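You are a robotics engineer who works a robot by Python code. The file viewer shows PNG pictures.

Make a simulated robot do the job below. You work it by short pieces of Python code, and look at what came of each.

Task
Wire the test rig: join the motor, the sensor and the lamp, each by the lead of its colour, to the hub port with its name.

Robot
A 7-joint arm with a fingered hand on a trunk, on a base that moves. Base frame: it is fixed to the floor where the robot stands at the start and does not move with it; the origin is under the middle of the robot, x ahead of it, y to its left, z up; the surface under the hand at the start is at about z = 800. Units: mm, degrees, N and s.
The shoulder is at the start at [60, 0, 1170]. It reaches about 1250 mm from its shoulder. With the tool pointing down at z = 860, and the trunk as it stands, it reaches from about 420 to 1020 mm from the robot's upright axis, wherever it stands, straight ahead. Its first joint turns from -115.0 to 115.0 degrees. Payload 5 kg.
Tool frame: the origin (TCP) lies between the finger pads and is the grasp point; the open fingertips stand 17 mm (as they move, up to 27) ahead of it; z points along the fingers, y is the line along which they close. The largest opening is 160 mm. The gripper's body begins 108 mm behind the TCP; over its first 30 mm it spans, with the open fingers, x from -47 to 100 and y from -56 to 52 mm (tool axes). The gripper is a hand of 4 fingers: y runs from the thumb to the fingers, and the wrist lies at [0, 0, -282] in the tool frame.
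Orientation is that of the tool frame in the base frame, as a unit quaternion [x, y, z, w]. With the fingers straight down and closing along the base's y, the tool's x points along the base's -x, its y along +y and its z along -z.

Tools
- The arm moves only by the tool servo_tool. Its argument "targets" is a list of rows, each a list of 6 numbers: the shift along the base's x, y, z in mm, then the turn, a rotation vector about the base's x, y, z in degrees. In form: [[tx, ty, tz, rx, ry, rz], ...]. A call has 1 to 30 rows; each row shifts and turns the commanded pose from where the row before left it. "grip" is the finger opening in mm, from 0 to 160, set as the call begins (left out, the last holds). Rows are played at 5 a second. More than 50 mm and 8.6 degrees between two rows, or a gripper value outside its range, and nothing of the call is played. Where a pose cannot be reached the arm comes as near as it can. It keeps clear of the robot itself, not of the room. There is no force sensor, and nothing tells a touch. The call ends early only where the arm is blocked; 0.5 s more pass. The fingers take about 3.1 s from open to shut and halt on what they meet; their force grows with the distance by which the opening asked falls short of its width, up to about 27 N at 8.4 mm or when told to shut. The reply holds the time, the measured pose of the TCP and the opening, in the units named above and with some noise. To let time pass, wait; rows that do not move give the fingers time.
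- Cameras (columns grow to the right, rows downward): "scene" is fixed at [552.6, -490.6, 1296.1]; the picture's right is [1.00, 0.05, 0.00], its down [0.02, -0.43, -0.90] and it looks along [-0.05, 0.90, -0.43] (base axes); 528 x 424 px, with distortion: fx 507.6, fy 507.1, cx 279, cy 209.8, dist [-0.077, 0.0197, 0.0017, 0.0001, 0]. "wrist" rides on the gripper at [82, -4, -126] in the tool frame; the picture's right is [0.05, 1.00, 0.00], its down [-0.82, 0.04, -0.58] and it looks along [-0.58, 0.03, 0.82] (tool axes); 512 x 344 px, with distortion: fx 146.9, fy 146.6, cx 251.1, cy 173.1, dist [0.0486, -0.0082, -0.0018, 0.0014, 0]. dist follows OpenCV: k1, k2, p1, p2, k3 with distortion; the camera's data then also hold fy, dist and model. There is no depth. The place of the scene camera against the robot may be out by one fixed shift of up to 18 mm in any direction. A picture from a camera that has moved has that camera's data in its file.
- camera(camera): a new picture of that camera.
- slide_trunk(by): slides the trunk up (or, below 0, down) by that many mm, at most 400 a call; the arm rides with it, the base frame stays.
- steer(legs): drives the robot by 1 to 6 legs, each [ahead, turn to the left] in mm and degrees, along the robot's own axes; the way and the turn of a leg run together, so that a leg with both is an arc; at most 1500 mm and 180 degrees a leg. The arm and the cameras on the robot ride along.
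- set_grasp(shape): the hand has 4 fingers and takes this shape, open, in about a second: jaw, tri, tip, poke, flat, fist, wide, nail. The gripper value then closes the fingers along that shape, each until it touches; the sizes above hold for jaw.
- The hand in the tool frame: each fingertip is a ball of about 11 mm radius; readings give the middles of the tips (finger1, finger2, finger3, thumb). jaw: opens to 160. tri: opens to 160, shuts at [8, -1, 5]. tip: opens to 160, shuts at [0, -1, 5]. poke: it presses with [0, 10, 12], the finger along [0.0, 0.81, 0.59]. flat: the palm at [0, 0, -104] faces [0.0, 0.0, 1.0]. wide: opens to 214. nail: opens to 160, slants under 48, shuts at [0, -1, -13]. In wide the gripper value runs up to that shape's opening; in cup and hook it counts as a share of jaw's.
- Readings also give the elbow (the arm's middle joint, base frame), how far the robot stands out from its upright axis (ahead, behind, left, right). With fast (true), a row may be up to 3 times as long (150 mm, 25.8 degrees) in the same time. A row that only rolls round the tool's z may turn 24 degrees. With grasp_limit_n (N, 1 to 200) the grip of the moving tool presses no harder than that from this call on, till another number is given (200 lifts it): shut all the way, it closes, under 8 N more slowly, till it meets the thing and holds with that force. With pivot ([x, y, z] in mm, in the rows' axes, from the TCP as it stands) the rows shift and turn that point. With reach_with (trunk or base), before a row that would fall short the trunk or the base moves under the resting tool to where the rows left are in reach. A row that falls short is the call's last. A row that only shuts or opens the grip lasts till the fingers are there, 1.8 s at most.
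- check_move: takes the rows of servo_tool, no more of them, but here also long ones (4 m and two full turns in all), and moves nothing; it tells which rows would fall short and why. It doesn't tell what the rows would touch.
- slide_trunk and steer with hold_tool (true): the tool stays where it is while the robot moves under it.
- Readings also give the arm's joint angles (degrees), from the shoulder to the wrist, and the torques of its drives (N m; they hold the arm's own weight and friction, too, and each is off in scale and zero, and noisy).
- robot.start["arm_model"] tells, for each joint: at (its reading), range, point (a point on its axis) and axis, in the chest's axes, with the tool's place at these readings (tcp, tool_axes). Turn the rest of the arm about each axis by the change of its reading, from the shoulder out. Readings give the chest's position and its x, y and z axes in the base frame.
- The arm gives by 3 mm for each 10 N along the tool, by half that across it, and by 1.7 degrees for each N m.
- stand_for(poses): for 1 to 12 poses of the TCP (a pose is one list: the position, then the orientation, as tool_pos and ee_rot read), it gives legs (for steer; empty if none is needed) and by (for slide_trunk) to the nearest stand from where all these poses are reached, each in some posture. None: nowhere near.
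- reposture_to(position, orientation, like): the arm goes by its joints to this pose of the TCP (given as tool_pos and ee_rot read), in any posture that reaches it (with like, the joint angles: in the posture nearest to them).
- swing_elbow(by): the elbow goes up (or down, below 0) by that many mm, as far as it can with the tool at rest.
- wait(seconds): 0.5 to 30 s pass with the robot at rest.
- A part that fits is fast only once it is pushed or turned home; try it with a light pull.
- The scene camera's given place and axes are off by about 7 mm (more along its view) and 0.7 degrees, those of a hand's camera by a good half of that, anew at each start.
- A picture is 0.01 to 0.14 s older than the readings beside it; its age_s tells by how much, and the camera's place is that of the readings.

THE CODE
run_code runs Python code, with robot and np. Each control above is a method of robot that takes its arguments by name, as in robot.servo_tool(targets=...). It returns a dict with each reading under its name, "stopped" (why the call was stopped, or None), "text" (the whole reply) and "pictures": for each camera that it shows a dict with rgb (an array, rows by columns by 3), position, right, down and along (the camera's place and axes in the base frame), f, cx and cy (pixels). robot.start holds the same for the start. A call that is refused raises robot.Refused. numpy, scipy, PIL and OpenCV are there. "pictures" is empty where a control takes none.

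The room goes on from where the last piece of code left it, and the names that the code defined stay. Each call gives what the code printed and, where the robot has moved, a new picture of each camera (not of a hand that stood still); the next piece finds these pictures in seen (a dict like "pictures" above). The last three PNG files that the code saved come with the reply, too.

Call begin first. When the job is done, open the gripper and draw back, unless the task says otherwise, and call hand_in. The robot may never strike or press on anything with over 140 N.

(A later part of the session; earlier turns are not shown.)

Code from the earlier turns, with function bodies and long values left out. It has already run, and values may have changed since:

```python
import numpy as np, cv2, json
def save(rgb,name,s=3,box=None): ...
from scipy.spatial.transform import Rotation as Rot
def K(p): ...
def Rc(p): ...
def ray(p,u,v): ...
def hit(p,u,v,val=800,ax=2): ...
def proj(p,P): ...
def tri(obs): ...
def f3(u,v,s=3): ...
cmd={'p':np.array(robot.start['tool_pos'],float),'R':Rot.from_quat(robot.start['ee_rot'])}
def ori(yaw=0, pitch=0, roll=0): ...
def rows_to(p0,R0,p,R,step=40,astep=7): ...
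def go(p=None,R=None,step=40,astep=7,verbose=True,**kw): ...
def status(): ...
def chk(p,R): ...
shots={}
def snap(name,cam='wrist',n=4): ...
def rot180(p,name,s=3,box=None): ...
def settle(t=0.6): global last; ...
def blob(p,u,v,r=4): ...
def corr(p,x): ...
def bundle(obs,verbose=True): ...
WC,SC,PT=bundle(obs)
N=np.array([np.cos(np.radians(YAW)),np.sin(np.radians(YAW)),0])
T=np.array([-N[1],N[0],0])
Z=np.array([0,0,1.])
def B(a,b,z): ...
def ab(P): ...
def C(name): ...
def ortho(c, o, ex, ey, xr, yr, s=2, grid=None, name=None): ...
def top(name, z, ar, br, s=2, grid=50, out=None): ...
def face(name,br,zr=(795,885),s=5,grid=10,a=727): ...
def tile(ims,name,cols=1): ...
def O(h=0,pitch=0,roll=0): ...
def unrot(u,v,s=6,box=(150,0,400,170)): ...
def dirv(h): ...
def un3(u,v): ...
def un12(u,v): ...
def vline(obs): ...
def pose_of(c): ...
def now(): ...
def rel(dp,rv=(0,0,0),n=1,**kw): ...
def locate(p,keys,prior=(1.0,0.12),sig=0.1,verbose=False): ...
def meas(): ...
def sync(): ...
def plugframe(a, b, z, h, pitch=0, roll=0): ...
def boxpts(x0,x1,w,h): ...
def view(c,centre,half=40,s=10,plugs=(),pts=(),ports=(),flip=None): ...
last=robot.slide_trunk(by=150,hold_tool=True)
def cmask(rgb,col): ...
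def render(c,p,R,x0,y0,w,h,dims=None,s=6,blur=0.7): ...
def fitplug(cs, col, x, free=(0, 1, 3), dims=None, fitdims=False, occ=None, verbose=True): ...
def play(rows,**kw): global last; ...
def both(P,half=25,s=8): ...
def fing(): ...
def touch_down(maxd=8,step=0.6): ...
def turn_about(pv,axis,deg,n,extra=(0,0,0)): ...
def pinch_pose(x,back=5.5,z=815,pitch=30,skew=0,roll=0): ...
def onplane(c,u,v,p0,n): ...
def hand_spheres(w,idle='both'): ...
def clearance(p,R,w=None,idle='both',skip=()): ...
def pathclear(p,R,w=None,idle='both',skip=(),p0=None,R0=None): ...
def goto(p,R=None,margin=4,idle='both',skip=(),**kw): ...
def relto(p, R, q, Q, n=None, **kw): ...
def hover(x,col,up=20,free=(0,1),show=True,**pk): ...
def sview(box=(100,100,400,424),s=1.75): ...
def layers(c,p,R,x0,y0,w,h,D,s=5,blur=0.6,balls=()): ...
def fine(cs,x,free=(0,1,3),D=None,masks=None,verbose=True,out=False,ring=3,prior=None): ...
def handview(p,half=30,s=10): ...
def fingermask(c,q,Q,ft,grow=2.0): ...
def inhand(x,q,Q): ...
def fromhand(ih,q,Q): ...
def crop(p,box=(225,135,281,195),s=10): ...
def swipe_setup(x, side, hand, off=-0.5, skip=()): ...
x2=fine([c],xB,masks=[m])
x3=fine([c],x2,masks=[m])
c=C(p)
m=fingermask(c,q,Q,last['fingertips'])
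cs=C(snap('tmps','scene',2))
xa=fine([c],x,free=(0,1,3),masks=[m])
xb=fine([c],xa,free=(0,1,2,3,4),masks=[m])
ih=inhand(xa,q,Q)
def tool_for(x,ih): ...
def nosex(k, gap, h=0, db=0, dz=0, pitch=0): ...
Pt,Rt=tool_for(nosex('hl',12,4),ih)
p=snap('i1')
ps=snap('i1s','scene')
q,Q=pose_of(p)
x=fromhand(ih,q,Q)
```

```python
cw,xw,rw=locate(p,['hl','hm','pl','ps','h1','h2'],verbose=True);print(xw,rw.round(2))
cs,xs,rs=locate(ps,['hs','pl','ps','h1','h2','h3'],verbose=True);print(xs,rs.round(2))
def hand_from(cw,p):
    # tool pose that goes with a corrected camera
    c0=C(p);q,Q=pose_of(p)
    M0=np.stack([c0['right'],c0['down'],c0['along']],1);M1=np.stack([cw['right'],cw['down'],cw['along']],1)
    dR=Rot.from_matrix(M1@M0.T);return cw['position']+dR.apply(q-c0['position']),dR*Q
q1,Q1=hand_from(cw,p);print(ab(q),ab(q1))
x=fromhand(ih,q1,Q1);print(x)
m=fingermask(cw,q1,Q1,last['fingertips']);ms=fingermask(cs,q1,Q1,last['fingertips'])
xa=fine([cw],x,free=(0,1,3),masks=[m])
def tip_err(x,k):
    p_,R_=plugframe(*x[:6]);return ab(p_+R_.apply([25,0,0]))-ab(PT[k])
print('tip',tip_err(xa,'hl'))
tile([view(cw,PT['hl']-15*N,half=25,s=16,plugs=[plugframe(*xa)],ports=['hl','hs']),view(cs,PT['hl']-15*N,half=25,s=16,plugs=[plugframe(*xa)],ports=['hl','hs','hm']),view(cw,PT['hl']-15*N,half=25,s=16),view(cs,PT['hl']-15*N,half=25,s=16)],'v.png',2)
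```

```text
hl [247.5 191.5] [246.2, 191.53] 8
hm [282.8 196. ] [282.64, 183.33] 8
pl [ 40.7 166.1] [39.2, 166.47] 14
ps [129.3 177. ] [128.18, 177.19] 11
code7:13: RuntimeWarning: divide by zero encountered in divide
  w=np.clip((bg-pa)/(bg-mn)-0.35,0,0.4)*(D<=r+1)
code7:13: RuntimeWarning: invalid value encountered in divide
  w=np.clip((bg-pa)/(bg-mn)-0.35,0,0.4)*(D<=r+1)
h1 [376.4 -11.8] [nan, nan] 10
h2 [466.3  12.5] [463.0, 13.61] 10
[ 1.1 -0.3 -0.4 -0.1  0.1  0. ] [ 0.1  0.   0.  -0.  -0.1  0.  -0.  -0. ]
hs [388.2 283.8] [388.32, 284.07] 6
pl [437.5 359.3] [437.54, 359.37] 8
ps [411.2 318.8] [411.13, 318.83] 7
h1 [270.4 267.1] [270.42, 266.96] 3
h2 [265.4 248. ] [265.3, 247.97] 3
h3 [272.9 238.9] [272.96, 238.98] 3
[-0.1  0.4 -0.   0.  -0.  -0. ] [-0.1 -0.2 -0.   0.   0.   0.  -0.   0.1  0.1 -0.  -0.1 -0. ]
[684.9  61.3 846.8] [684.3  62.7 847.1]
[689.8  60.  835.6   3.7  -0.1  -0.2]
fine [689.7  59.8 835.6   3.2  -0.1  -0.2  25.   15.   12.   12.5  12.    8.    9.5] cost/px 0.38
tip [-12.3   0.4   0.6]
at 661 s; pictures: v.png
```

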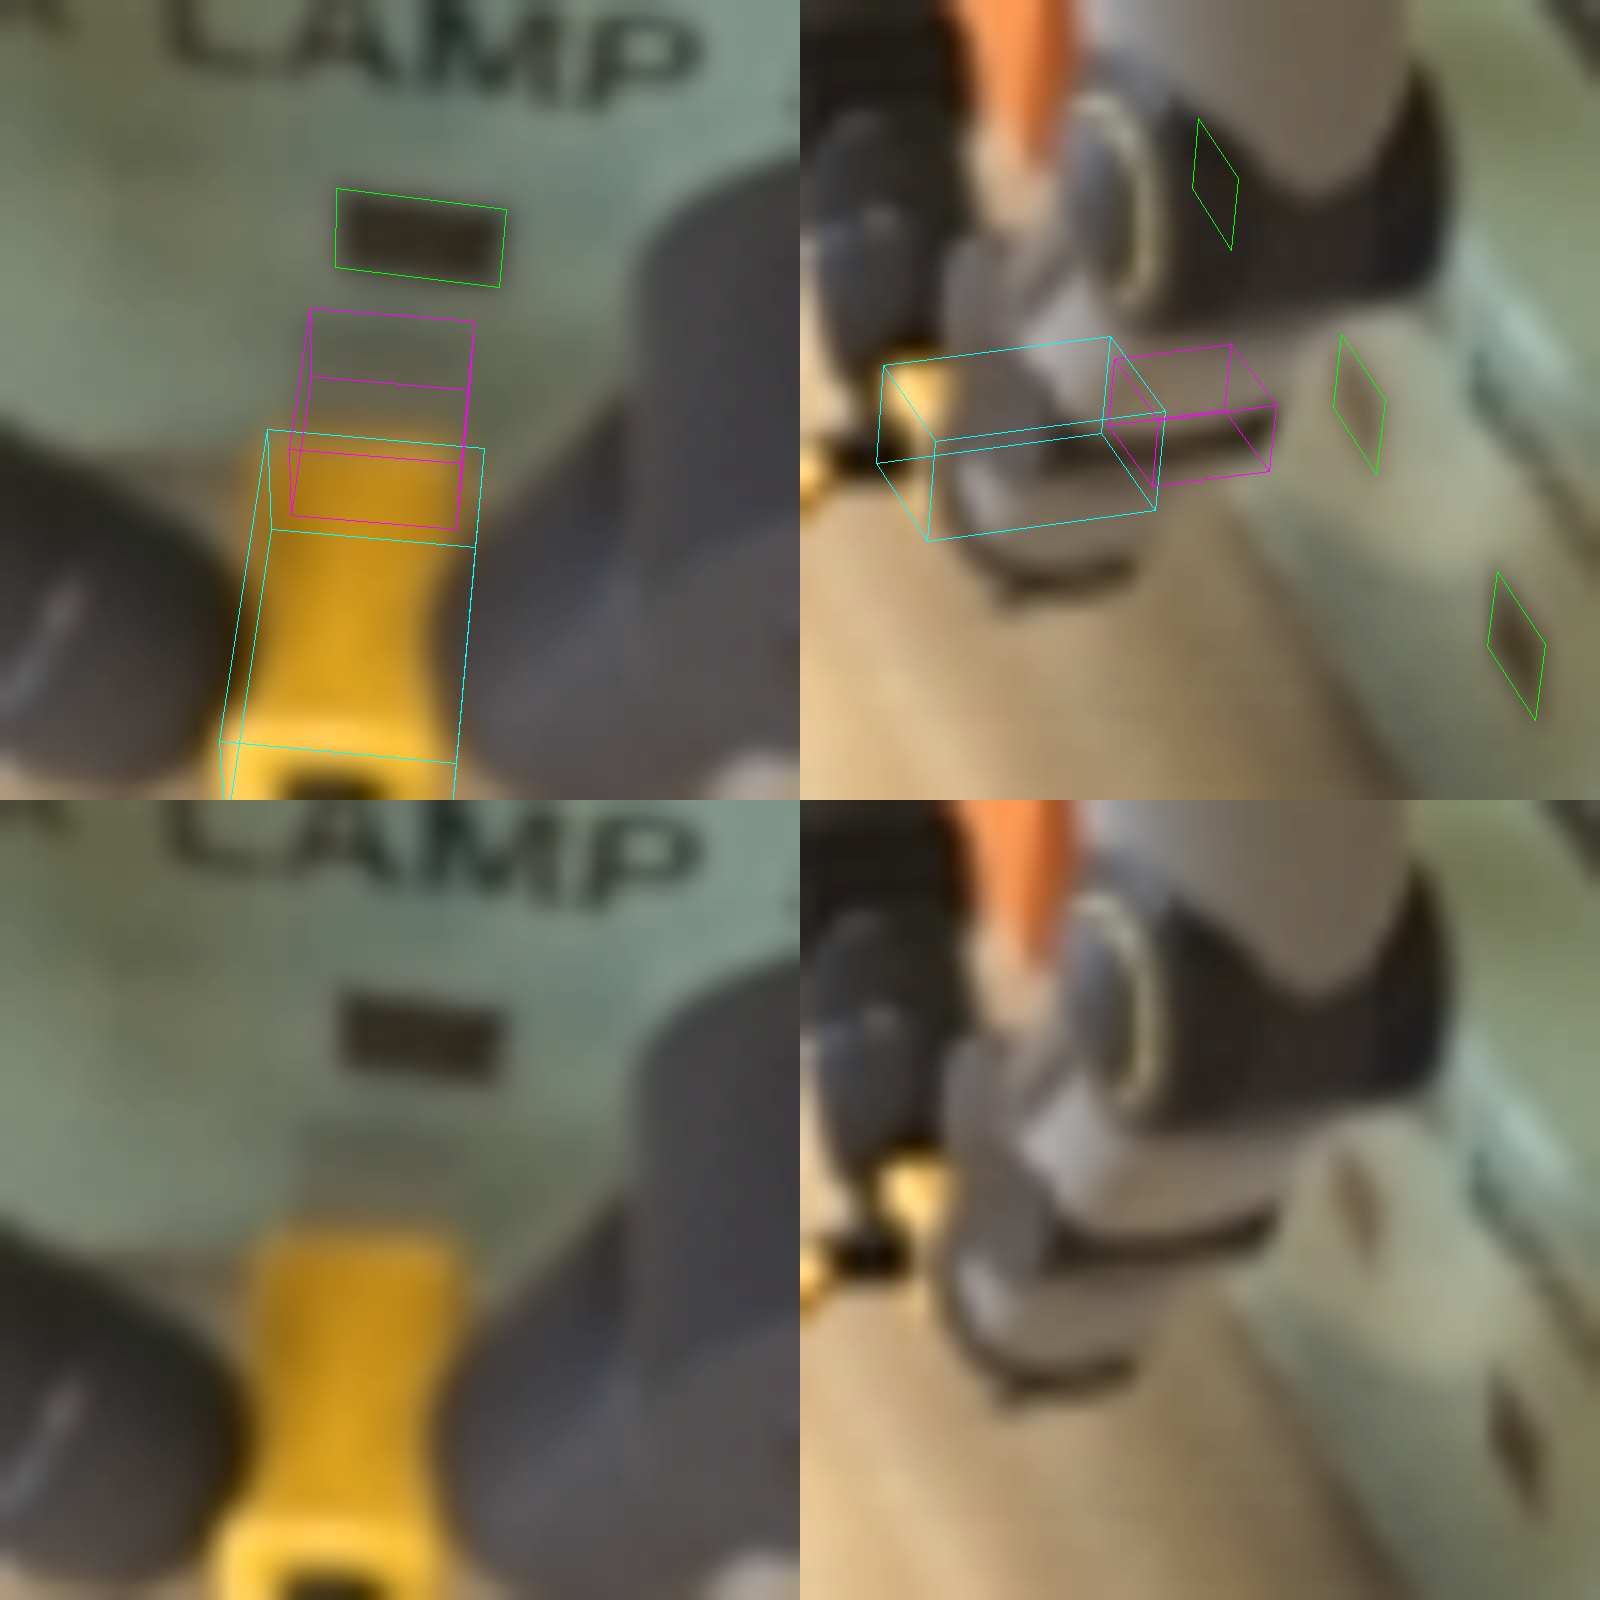

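```python
pg=shots['g1'];pgs=shots['tmps']
cwg,xw,rw=locate(pg,['hl','hs','h1','h2','h3'],verbose=True);print(xw,rw.round(2))
csg,xs,rs=locate(pgs,['hs','hl','pl','ps','h1','h2','h3']);print(xs,rs.round(2))
qg,Qg=hand_from(cwg,pg);print(ab(qg),ab(pose_of(pg)[0]))
x=fromhand(ih,qg,Qg);print(x)
m=fingermask(cwg,qg,Qg,last['fingertips'])
ms=np.ones(csg['rgb'].shape[:2],bool);u,v=proj(csg,plugframe(*x)[0]+plugframe(*x)[1].apply([13.5,0,0]))[0];ms[:,int(u+1):]=False
xb=fine([cwg,csg],x,free=(0,1,2,3),masks=[m,ms],out=True)
xc=fine([cwg,csg],xb,free=(0,1,2,3,4),masks=[m,ms])
print(inhand(xb,qg,Qg)[0],inhand(xc,qg,Qg)[0])
tile([view(cwg,B(*xb[:3]),half=25,s=16,plugs=[plugframe(*xb)]),view(csg,B(*xb[:3]),half=25,s=16,plugs=[plugframe(*xb)])],'v.png',2)
```

```text
hl [289.4 224.1] [289.05, 223.61] 7
hs [258.7 227.3] [258.4, 226.83] 7
h1 [350.8  71.4] [349.4, 71.8] 8
h2 [447.6  50.7] [445.29, 51.13] 10
h3 [479.8  71.5] [477.56, 71.61] 9
[ 0.5  0.2 -1.  -0.  -0.1  0.1] [-0.1  0.   0.1  0.  -0.  -0.   0.  -0.  -0.   0. ]
[-0.1  0.5 -0.1  0.  -0.  -0. ] [ 0.   0.2 -0.1 -0.3  0.1  0.1 -0.1 -0.1 -0.   0.1  0.1 -0.  -0.  -0.1]
[616.4  28.3 845.5] [616.7  27.9 844.5]
[620.6  24.  834.  -16.2   0.   -0. ]
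fine [621.2  24.  833.3 -15.6   0.   -0.   25.   15.   12.   12.5  12.    8.    9.5] cost/px 0.31
fine [621.4  23.9 832.9 -15.9   1.7  -0.   25.   15.   12.   12.5  12.    8.    9.5] cost/px 0.29
[-5.7 -3.1 12.2] [-5.9 -3.1 12.5]
at 661 s; pictures: v.png
```

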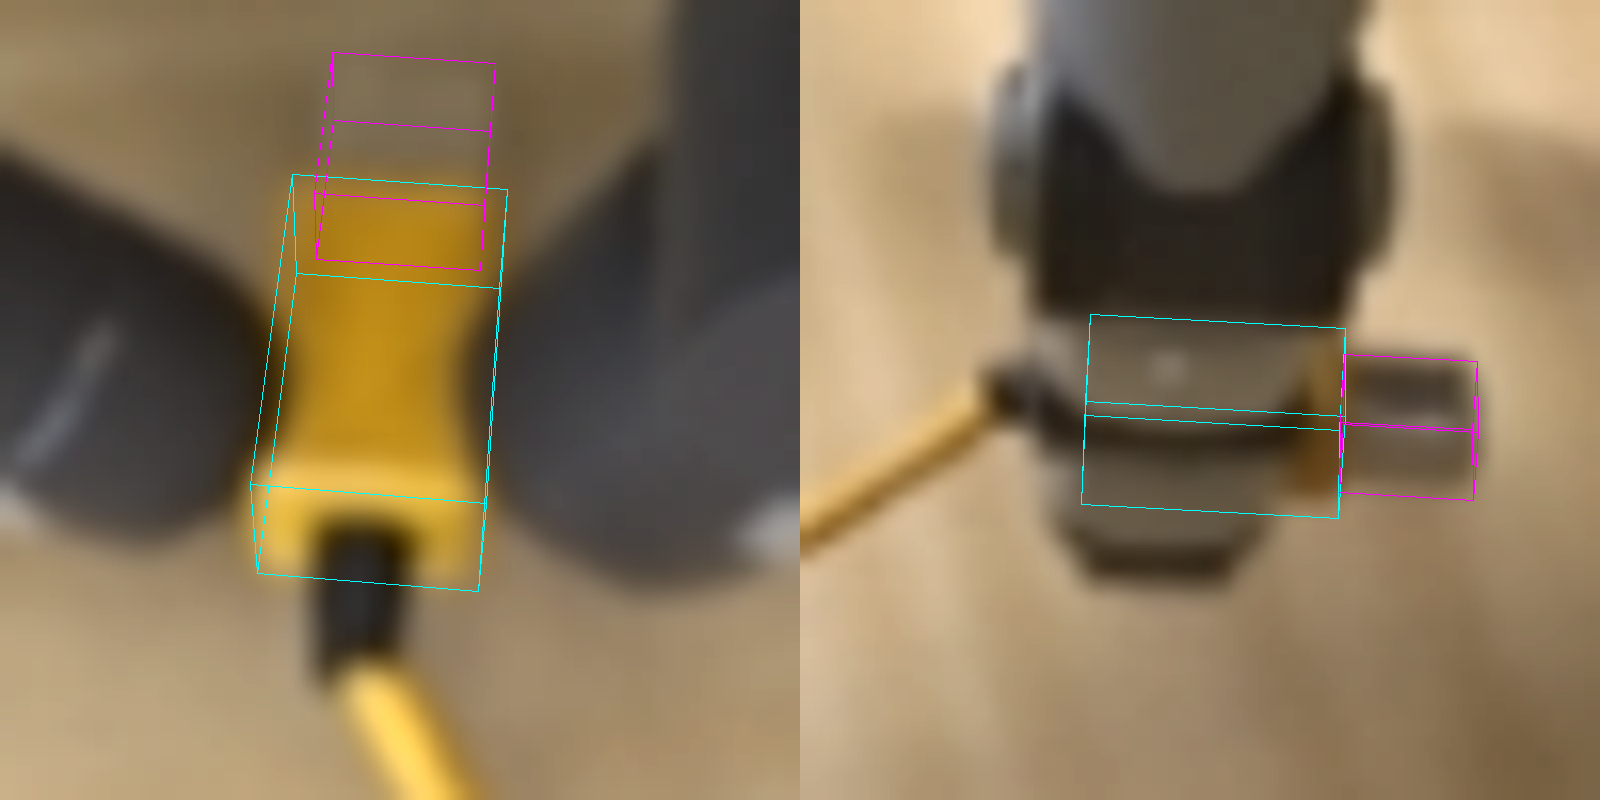

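```python
def vis_keys(p,keys,q,Q):
    c=C(p);ft=last['fingertips'];M=np.zeros(c['rgb'].shape[:2],np.uint8)
    U=np.array([[np.cos(a)*np.cos(b),np.sin(a)*np.cos(b),np.sin(b)] for a in np.arange(0,6.28,.5) for b in np.arange(-1.4,1.5,.45)])
    for nme,ce,r in hand_spheres(last['width'],'in' if last['width']<14 else 'out'):
        if nme in('thumb','finger','idleI','idleO') and ce[2]>-95:
            cv2.fillConvexPoly(M,cv2.convexHull(np.round(proj(c,q+Q.apply(ce)+U*(r+2))).astype(np.int32)),1)
    out=[]
    for k in keys:
        if (PT[k]-c['position'])@c['along']<20: continue
        u,v=proj(c,PT[k])[0]
        if 14<u<498 and 12<v<280 and not M[int(v)-5:int(v)+6,int(u)-7:int(u)+8].any(): out.append(k)
    return out
def look(k,keys,show=True,free=(0,1,3),name='lk',upd=False):
    global ih
    p=snap(name);q,Q=pose_of(p);ks=vis_keys(p,keys,q,Q)
    cw,xw,rw=locate(p,ks);q1,Q1=hand_from(cw,p)
    x=fromhand(ih,q1,Q1);m=fingermask(cw,q1,Q1,last['fingertips'])
    xa=fine([cw],x,free=free,masks=[m],verbose=False)
    hh=(Q1*O(0).inv()).as_rotvec(degrees=True)
    idle=ab(q1+Q1.apply(last['fingertips'][2]))
    print(ks,'res %.2f'%np.abs(rw).max(),'hand',ab(q1),'h %.1f'%hh[2],'idle',idle,'\n  rigid tip',tip_err(x,k),'h %.1f'%x[3],' fitted tip',tip_err(xa,k),'h %.1f'%xa[3],'inhand',inhand(xa,q1,Q1)[0],fing(),last['joint torques'])
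    if show: tile([view(cw,PT[k]-15*N,half=28,s=14,plugs=[plugframe(*xa)],ports=[k]),view(cw,PT[k]-15*N,half=28,s=14),view(C(snap('tmps','scene',2)),PT[k]-15*N,half=28,s=14,plugs=[plugframe(*xa)],ports=[k])],'v.png',3)
    look.x=xa;look.q=q1;look.Q=Q1;look.c=cw
    return xa
ALL=['pl','ps','hs','hl','hm','pm','h1','h2','h3']
rel(10*N-0.4*T-0.5*Z,n=3);settle(0.5)
look('hl',[k for k in ALL if k!='hl'])
```

```text
['pl', 'ps', 'h3'] res 0.01 hand [692.8  62.9 845.7] h 6.1 idle [712.6 160.5 841.3] 
  rigid tip [-3.9  1.  -0.8] h 3.7  fitted tip [-3.9  0.5 -0.8] h 2.9 inhand [-5.  -3.5 11.5] (10.7, (-0.2, 12.8, 6.7), (0.2, -19.7, 3.9)) [-0.05, -42.56, -2.66, -5.64, -0.06, 0.18, -0.27]
at 663 s; pictures: scene, wrist
```

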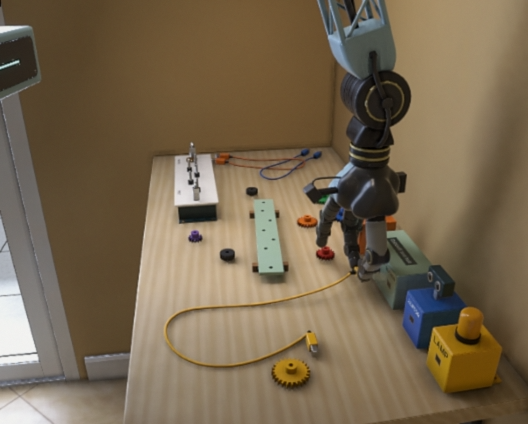

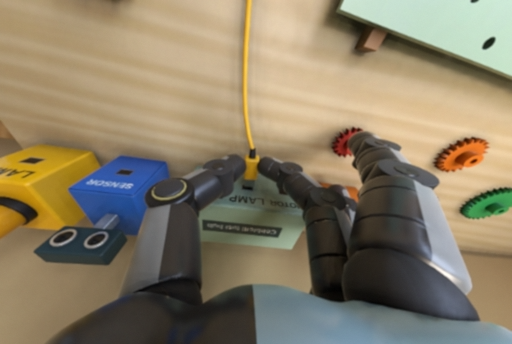

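```python
def look(k,keys,show=True,free=(0,1,3),name='lk',force=()):
    global ih
    p=snap(name);q,Q=pose_of(p);ks=vis_keys(p,keys,q,Q);ks+= [f for f in force if f not in ks]
    cw,xw,rw=locate(p,ks);q1,Q1=hand_from(cw,p)
    x=fromhand(ih,q1,Q1);m=fingermask(cw,q1,Q1,last['fingertips'])
    xa=fine([cw],x,free=free,masks=[m],verbose=False)
    hh=(Q1*O(0).inv()).as_rotvec(degrees=True)
    idle=ab(q1+Q1.apply(last['fingertips'][2]))
    print(ks,'res %.2f'%np.abs(rw).max(),'hand',ab(q1),'read',ab(q),'h %.1f'%hh[2],'idle',idle,'\n  rigid tip',tip_err(x,k),'h %.1f'%x[3],' fitted tip',tip_err(xa,k),'h %.1f'%xa[3],'inhand',inhand(xa,q1,Q1)[0],fing(),last['joint torques'])
    if show: tile([view(cw,PT[k]-12*N,half=28,s=9,plugs=[plugframe(*xa)],ports=[k]),view(cw,PT[k]-12*N,half=28,s=9),view(C(snap('tmps','scene',2)),PT[k]-12*N,half=28,s=9,plugs=[plugframe(*xa)],ports=[k])],'v.png',3)
    look.x=xa;look.q=q1;look.Q=Q1;look.c=cw
    return xa
def tip_cmd():
    # nose tip in the commanded frame
    return cmd['p']+cmd['R'].apply(ih[0]+ih[1].apply([25,0,0]))
turn_about(tip_cmd(),Z,3.0,3,extra=0.6*Z-0.5*T+1*N);settle(0.5)
look('hl',[k for k in ALL if k!='hl']);
```

```text
['pl', 'ps', 'h3'] res 0.02 hand [694.1  59.8 846.9] read [695.1  59.5 846.4] h 9.2 idle [708.8 158.3 842.4] 
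  rigid tip [-2.5 -0.4  0.4] h 6.7  fitted tip [-2.5 -1.2  0.4] h 5.7 inhand [-5.  -3.6 11.5] (10.7, (-0.2, 12.8, 6.7), (0.2, -19.7, 3.9)) [-1.3, -41.39, -0.08, -5.82, -0.06, 0.06, -0.2]
at 664 s; pictures: scene, wrist, v.png
```

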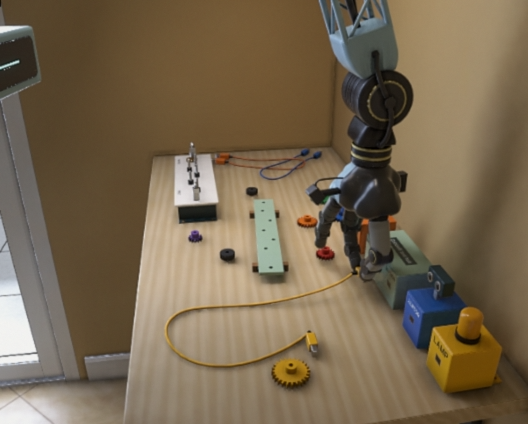

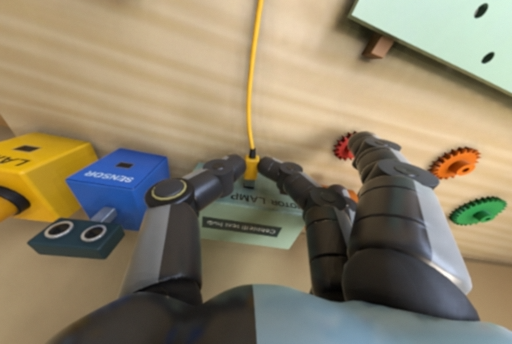

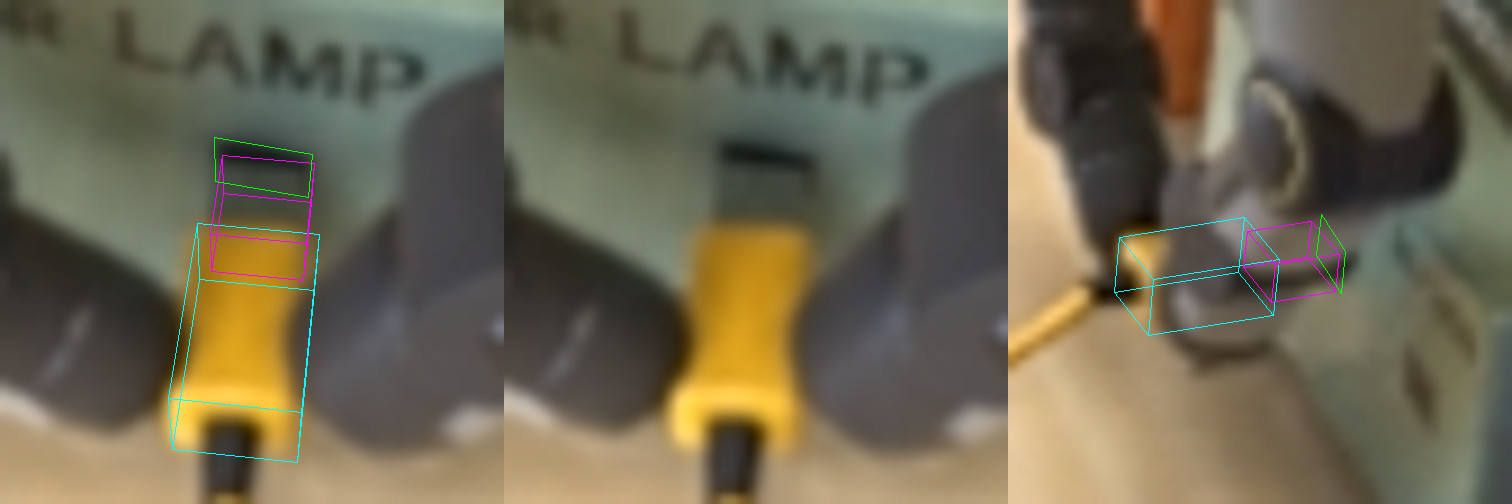

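```python
rel(6*dirv(7)+0.2*T-0.2*Z,n=4);settle(0.5)
look('hl',[k for k in ALL if k!='hl']);
```

```text
['pl', 'ps', 'h3'] res 0.01 hand [698.9  61.1 847.8] read [700.2  61.5 848. ] h 9.1 idle [713.7 159.5 843.3] 
  rigid tip [2.3 0.8 1.2] h 6.6  fitted tip [ 1.9 -1.   1.2] h 4.0 inhand [-4.5 -3.8 11.5] (10.7, (-0.2, 12.8, 6.7), (0.2, -19.7, 3.9)) [-0.77, -43.76, -0.38, -8.72, 0.16, -0.91, -0.15]
at 666 s; pictures: scene, wrist, v.png
```

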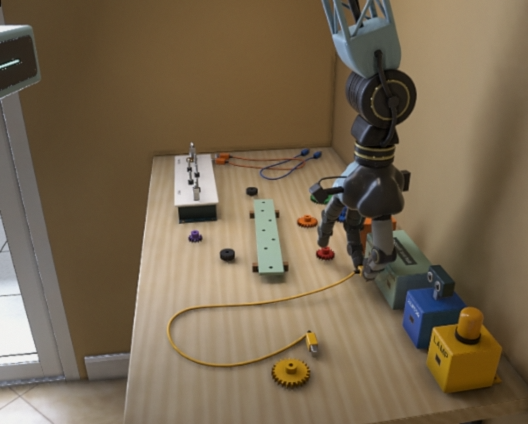

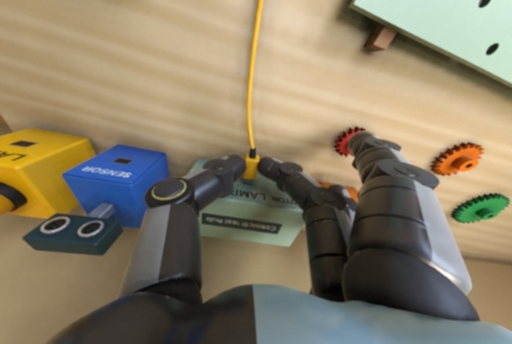

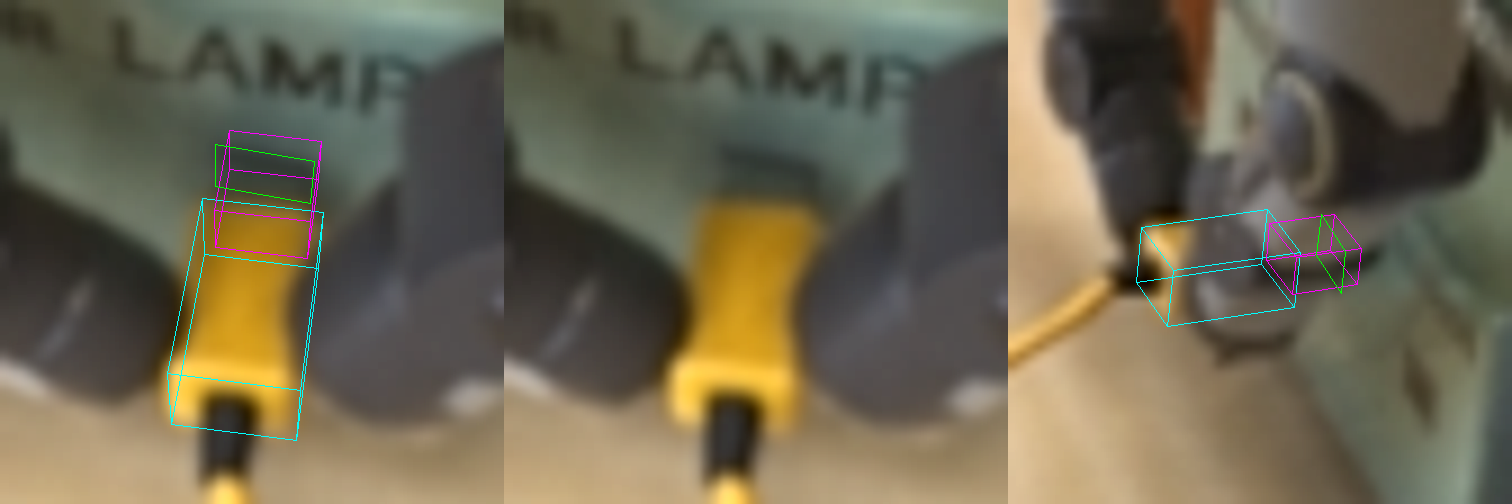

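```python
def pin_cmd(): return cmd['p']+cmd['R'].apply([0,ih[0][1],5])
rel(-1.0*Z,n=1);print(last['joint torques'])
turn_about(pin_cmd(),Z,2.0,3,extra=3*dirv(3));settle(0.5)
look('hl',[k for k in ALL if k!='hl']);
```

```text
[-0.79, -43.44, 0.38, -7.26, 0.17, -0.83, -0.35]
['ps'] res 0.00 hand [702.5  59.7 844.9] read [703.   60.5 844.7] h 11.1 idle [713.8 158.6 840.3] 
  rigid tip [ 5.9  0.4 -1.6] h 8.6  fitted tip [ 5.5  0.3 -1.6] h 8.2 inhand [-4.8 -3.1 11.5] (10.7, (-0.2, 12.8, 6.7), (0.2, -19.7, 3.9)) [-1.58, -43.96, 1.72, -8.99, 0.21, -1.09, -0.02]
at 668 s; pictures: scene, wrist, v.png
```

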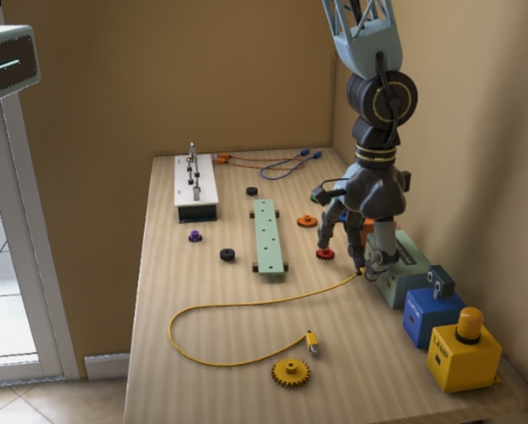

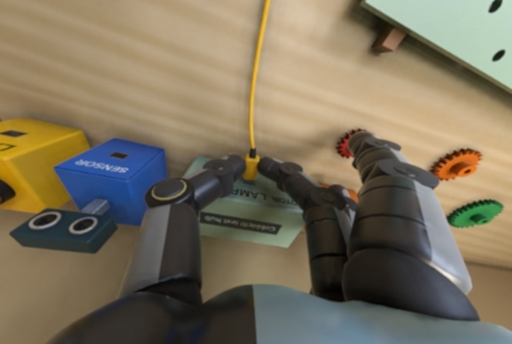

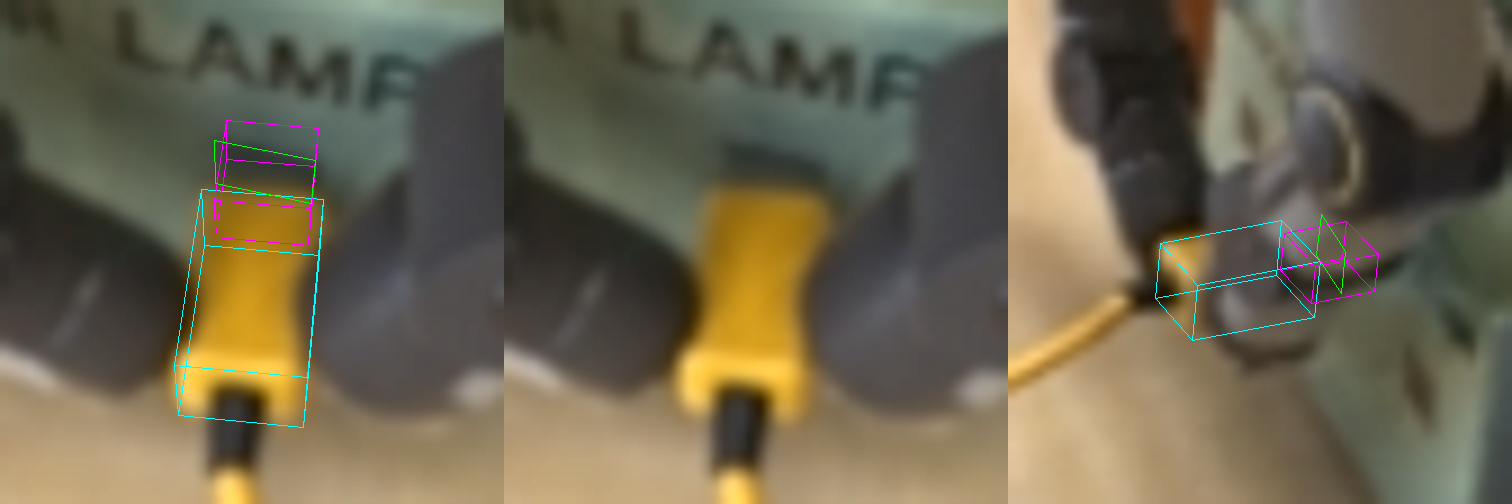

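```python
turn_about(pin_cmd(),Z,2.0,3,extra=3.5*dirv(3)+0.3*Z+0.3*T);settle(0.5)
look('hl',[k for k in ALL if k!='hl']);
```

```text
['ps', 'h3'] res 0.00 hand [705.1  59.5 845. ] read [704.9  59.6 844.8] h 13.1 idle [713.  158.8 841.1] 
  rigid tip [ 8.2  1.4 -1.7] h 10.6  fitted tip [ 6.9 -1.7 -1.7] h 5.2 inhand [-3.3 -3.7 11.5] (10.6, (-0.2, 12.8, 6.7), (0.2, -19.7, 3.9)) [-1.01, -45.96, -1.14, -11.68, 0.2, -2.21, -0.22]
at 669 s; pictures: scene, wrist, v.png
```

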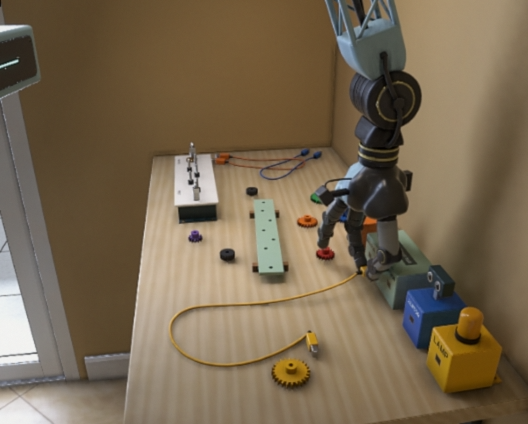

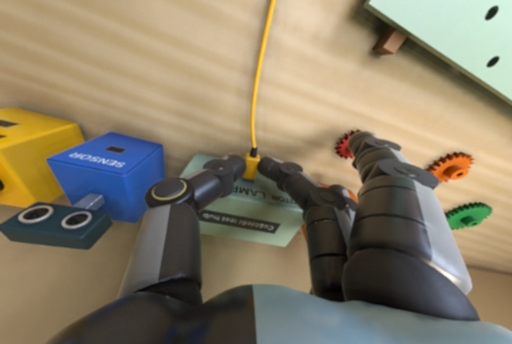

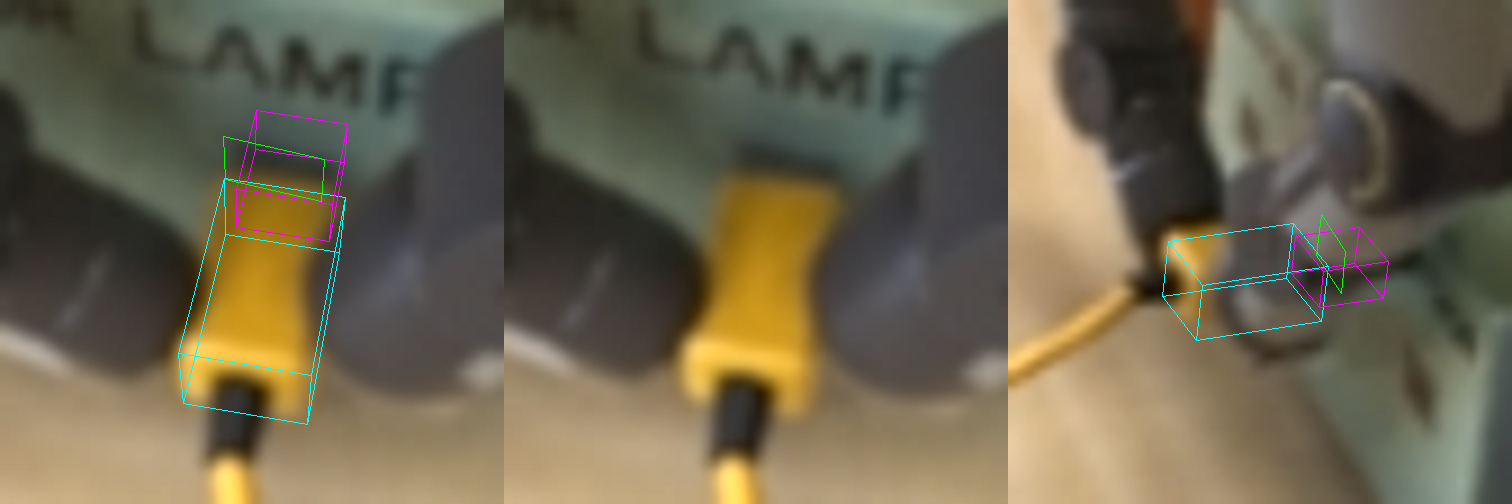

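```python
rel(2.7*T+1.0*Z,n=3);settle(0.5)
look('hl',[k for k in ALL if k!='hl']);
```

```text
['ps', 'h3'] res 0.01 hand [704.8  62.6 846.9] read [706.5  63.  847.6] h 13.0 idle [712.8 161.9 843.1] 
  rigid tip [8.  4.4 0.3] h 10.5  fitted tip [ 6.2 -1.7  0.3] h 0.3 inhand [-2.5 -4.4 11.5] (10.6, (-0.2, 12.8, 6.7), (0.2, -19.7, 3.9)) [-3.15, -45.11, 1.0, -9.94, 0.55, -1.96, -0.4]
at 670 s; pictures: scene, wrist, v.png
```

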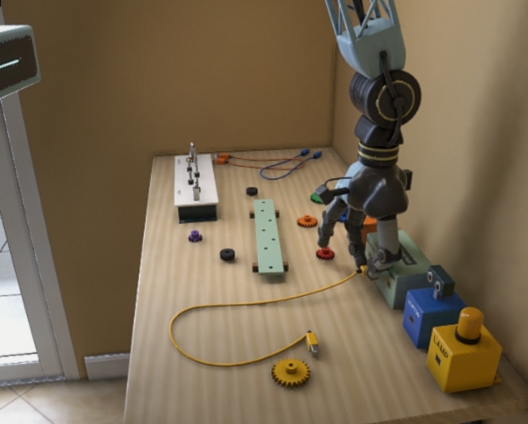

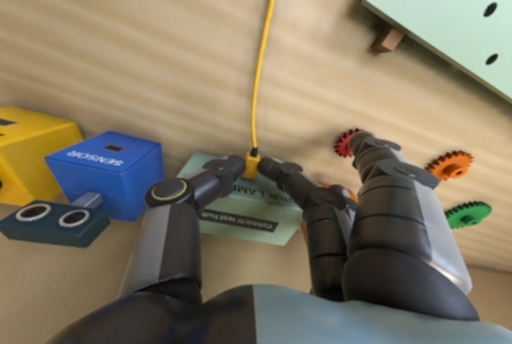

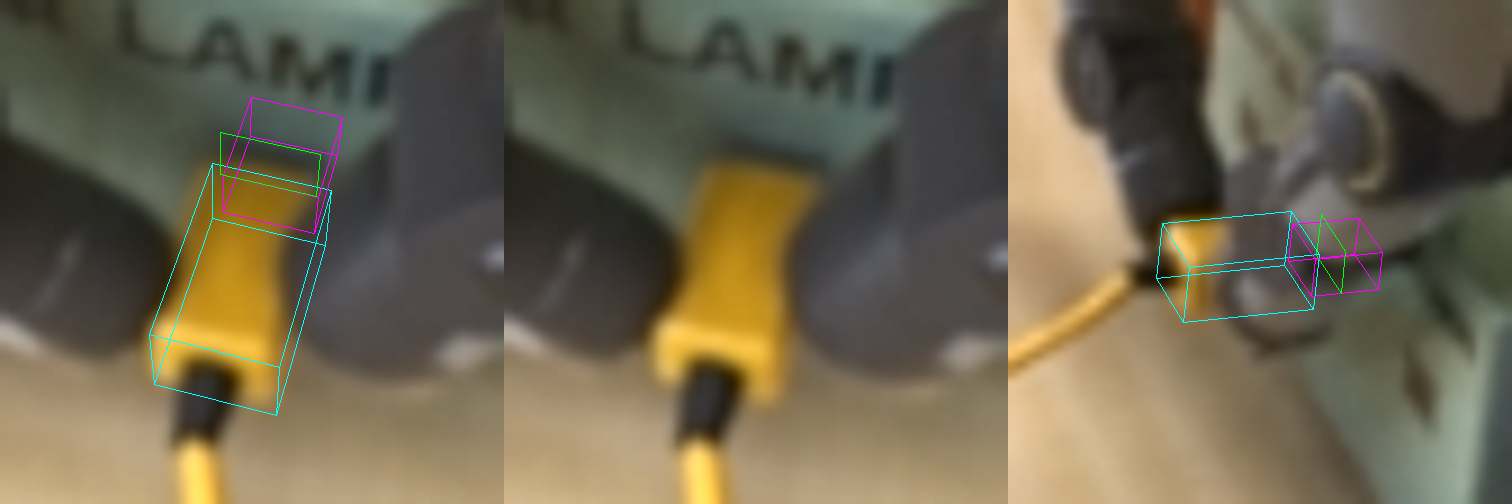

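```python
rel(-1.2*N,n=2);print(last['joint torques'])
rel([0,0,0],grip=28);settle(0.8);print(fing())
rel(-14*N+0*Z,n=3);settle(0.5)
p=snap('r1');q,Q=pose_of(p);cw,xw,rw=locate(p,vis_keys(p,['pl','ps','hs','hm','h1','h2','h3'],q,Q));q1,Q1=hand_from(cw,p)
x=nosex('hl',-6.5);m=fingermask(cw,q1,Q1,last['fingertips'])
cs=C(snap('tmps','scene',4))
tile([view(cw,PT['hl']-12*N,half=28,s=9,plugs=[plugframe(*x)],ports=['hl']),view(cw,PT['hl']-12*N,half=28,s=9),view(cs,PT['hl']-12*N,half=28,s=9,plugs=[plugframe(*x)],ports=['hl'])],'v.png',3)
print(ab(q1))
```

```text
[-2.22, -44.37, 2.18, -11.55, 0.21, -1.75, -0.25]
(30.0, (-0.4, 25.0, 6.9), (0.1, -29.8, 4.1))
[691.9  64.7 847.8]
at 675 s; pictures: scene, wrist, v.png
```

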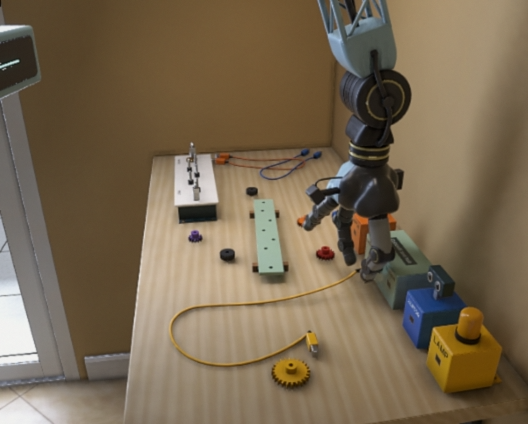

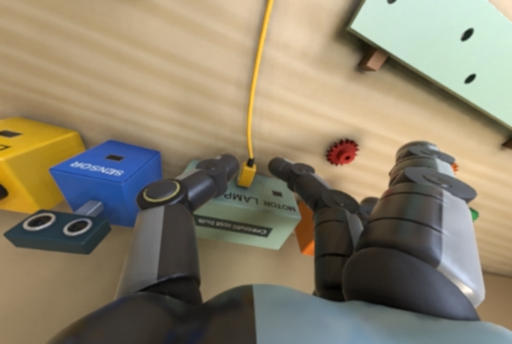

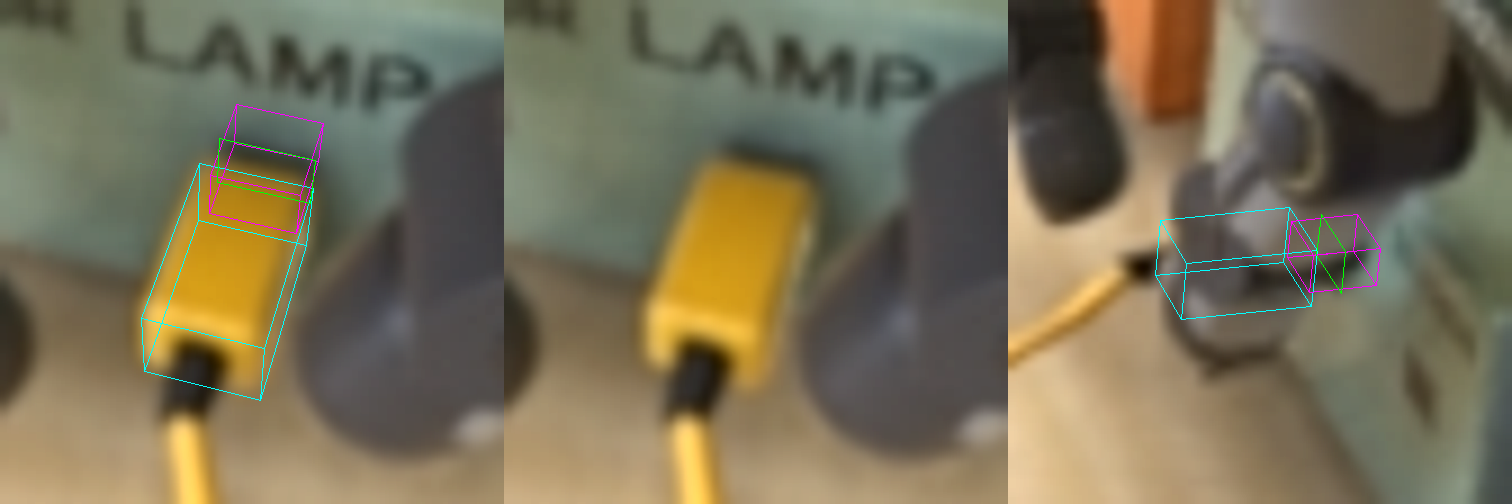

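```python
xs_=fine([cw],nosex('hl',-7.5),free=(0,1,3),masks=[m]);print(tip_err(xs_,'hl'))
Rr=O(8);Pp=B(686.5,60.8,834.9)-Rr.apply([0,-1.5,5.2]);print(ab(Pp),clearance(Pp+7*N,Rr,w=4)[:3])
sync();relto(Pp,Rr,q1,Q1,step=3);settle(0.5)
def where(keys=('pl','ps','hs','hl','hm','pm','h1','h2','h3'),name='wh'):
    p=snap(name);q,Q=pose_of(p);ks=vis_keys(p,list(keys),q,Q);cw,xw,rw=locate(p,ks);q1,Q1=hand_from(cw,p)
    print(ks,'res %.2f'%np.abs(rw).max(),'hand',ab(q1),'read',ab(q),'h %.1f'%(Q1*O(0).inv()).as_rotvec(degrees=True)[2],fing(),last['joint torques'])
    return cw,q1,Q1
KH=['pl','ps','hs','hm','pm','h1','h2','h3']
cw,q1,Q1=where(KH)
tile([view(cw,PT['hl']-20*N,half=28,s=9,plugs=[plugframe(*xs_)],ports=['hl']),view(cw,PT['hl']-20*N,half=28,s=9),view(C(snap('tmps','scene',2)),PT['hl']-20*N,half=28,s=9,plugs=[plugframe(*xs_)],ports=['hl'])],'v.png',3)
```

```text
fine [708.7  61.  834.9   0.3   0.    0.   25.   15.   12.   12.5  12.    8.    9.5] cost/px 0.39
[6.8 0.3 0. ]
[686.3  62.3 840.1] [(3.9, 'red', 'idleI'), (5.9, 'motor', 'idleI'), (9.9, 'hub', 'idleI')]
['pl', 'ps', 'h2', 'h3'] res 0.03 hand [687.5  62.3 839.2] read [688.7  61.5 838.8] h 8.1 (27.1, (-0.4, 25.0, 6.9), (-0.4, -26.4, 3.6)) [-0.61, -43.04, -1.25, -5.16, -0.05, 0.01, -0.15]
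at 676 s; pictures: scene, wrist, v.png
```

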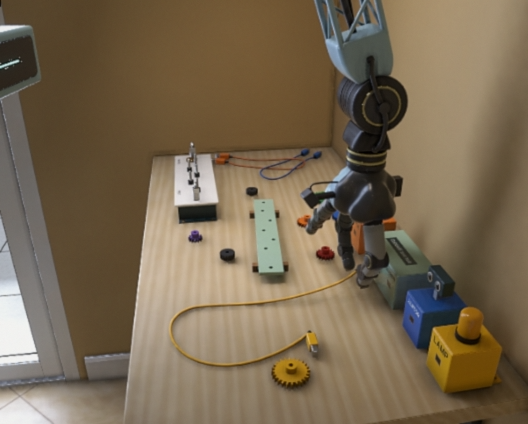

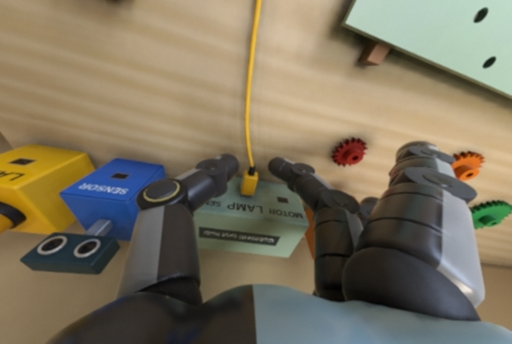

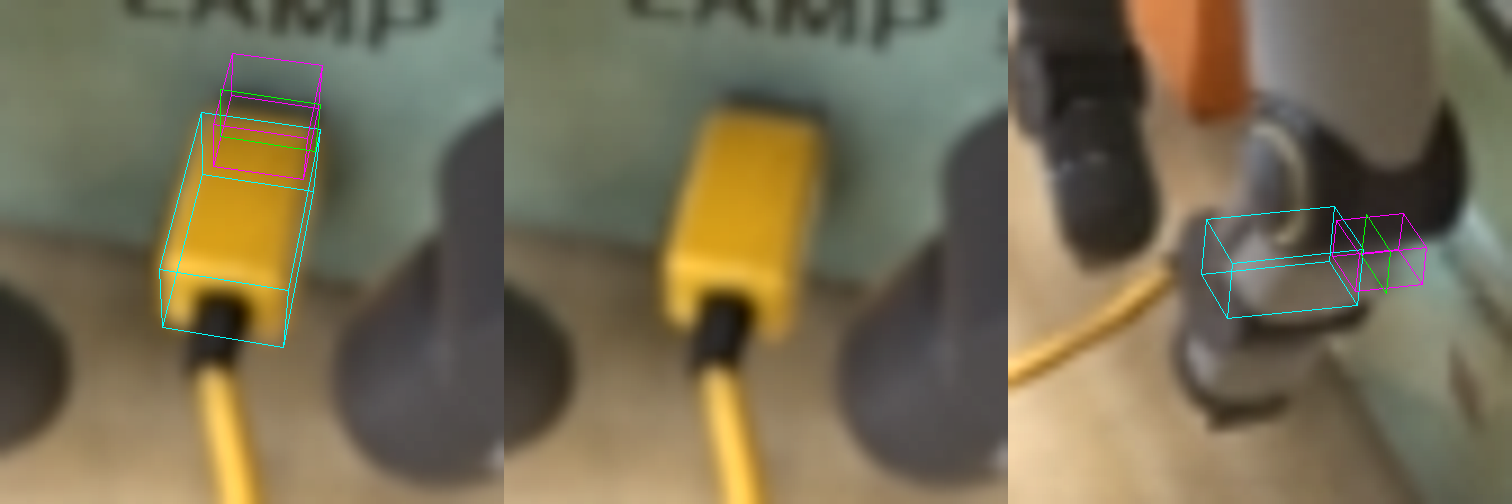

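```python
rel(-3.5*N+0.7*Z,n=2)
rel([0,0,0],grip=0,grasp_limit_n=12);settle(1.0)
cw,q1,Q1=where(KH);print(last['fingertips'])
def plugfit(k,cw,q1,Q1,x0):
    m=fingermask(cw,q1,Q1,last['fingertips']);x=fine([cw],x0,free=(0,1,3),masks=[m],verbose=False);print('   plug tip',tip_err(x,k),'h %.1f'%x[3]);return x
xs_=plugfit('hl',cw,q1,Q1,xs_)
ims=[view(cw,PT['hl']-20*N,half=28,s=9)]
for i in range(2):
    rel(2.5*N,n=2);settle(0.5);cw,q1,Q1=where(KH);xs_=plugfit('hl',cw,q1,Q1,xs_);ims.append(view(cw,PT['hl']-20*N,half=28,s=9))
tile(ims,'v.png',3)
```

```text
['pl', 'ps', 'h2', 'h3'] res 0.03 hand [684.6  62.  838.8] read [685.8  61.4 837.7] h 8.0 (0.2, (-0.1, 8.5, 7.0), (0.3, -13.7, 6.0)) [-0.17, -41.51, 0.12, -6.59, -0.02, -0.27, -0.05]
[[30.5, 98.2, 4.8], [-0.1, 8.5, 7.0], [-29.7, 99.3, 2.2], [0.3, -13.7, 6.0]]
   plug tip [ 6.3 -0.4  0. ] h -0.7
['pl', 'ps', 'h2', 'h3'] res 0.06 hand [684.6  62.1 839.4] read [685.2  61.6 839. ] h 8.1 (0.2, (-0.1, 8.5, 7.0), (0.3, -13.7, 6.0)) [0.54, -45.29, -1.64, -9.48, 0.03, -1.42, -0.24]
   plug tip [ 6.2 -0.3  0. ] h -1.0
['pl', 'ps', 'h2', 'h3'] res 0.01 hand [685.7  62.  839.7] read [685.9  62.1 839.6] h 7.9 (0.2, (-0.1, 8.5, 7.0), (0.3, -13.7, 6.0)) [0.56, -44.4, -2.89, -9.71, -0.07, -1.63, -0.23]
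   plug tip [ 6.8 -0.6  0. ] h -1.2
at 682 s; pictures: scene, wrist, v.png
```

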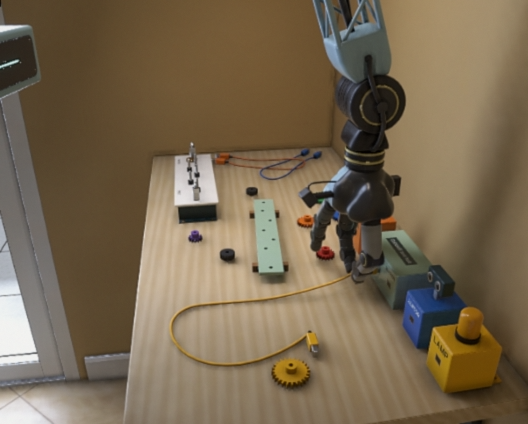

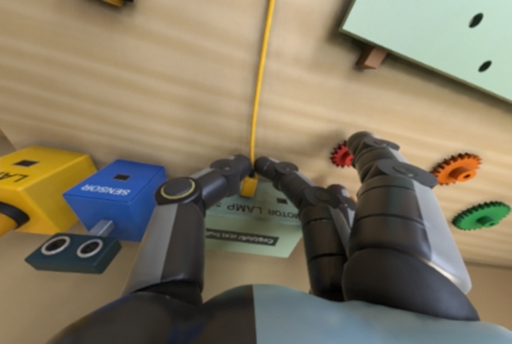

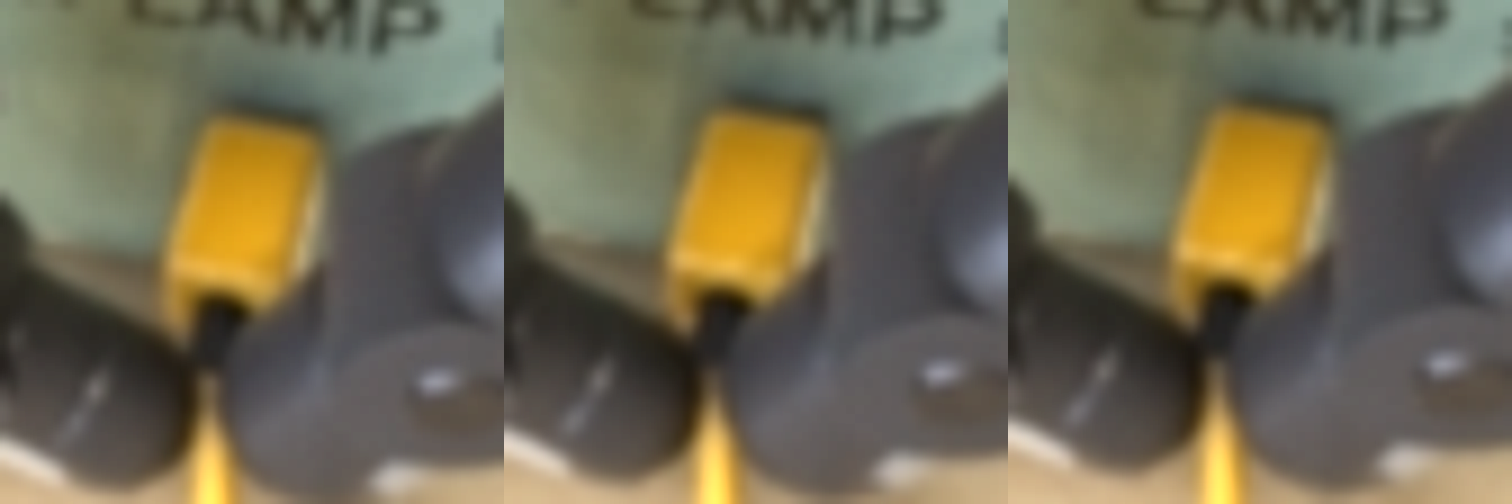

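```python
ims=[]
for i in range(3):
    rel(2.5*N,n=2);settle(0.5);cw,q1,Q1=where(KH);xs_=plugfit('hl',cw,q1,Q1,xs_);ims.append(view(cw,PT['hl']-20*N,half=28,s=9))
    print('   tilt',(Q1*O(8).inv()).as_rotvec(degrees=True))
    if last['joint torques'][5]<-5: break
tile(ims,'v.png',3)
```

```text
['pl', 'ps', 'h3'] res 0.03 hand [687.1  61.3 838.8] read [688.7  59.9 838.8] h 7.9 (0.2, (-0.1, 8.5, 7.0), (0.3, -13.7, 6.0)) [-0.4, -45.53, -2.3, -12.89, -0.09, -3.05, -0.24]
   plug tip [ 7.2 -0.4  0. ] h 0.6
   tilt [-0.4  0.2 -0.1]
['pl', 'ps'] res 0.03 hand [690.5  61.5 838.6] read [691.7  61.7 837.1] h 8.0 (0.2, (-0.1, 8.5, 7.0), (0.3, -13.7, 6.0)) [-0.01, -46.17, -1.56, -12.01, 0.1, -2.61, -0.12]
   plug tip [10.6  0.1  0. ] h 1.2
   tilt [-0.3  0.1  0. ]
['pl', 'ps'] res 0.02 hand [690.9  61.1 838.4] read [692.4  61.2 838. ] h 8.0 (0.2, (-0.4, 10.1, 7.3), (0.3, -13.7, 6.0)) [1.51, -46.14, -2.2, -12.79, 0.11, -3.02, -0.26]
   plug tip [10.7  0.1  0. ] h 1.5
   tilt [-0.3  0.2  0. ]
at 686 s; pictures: scene, wrist, v.png
```

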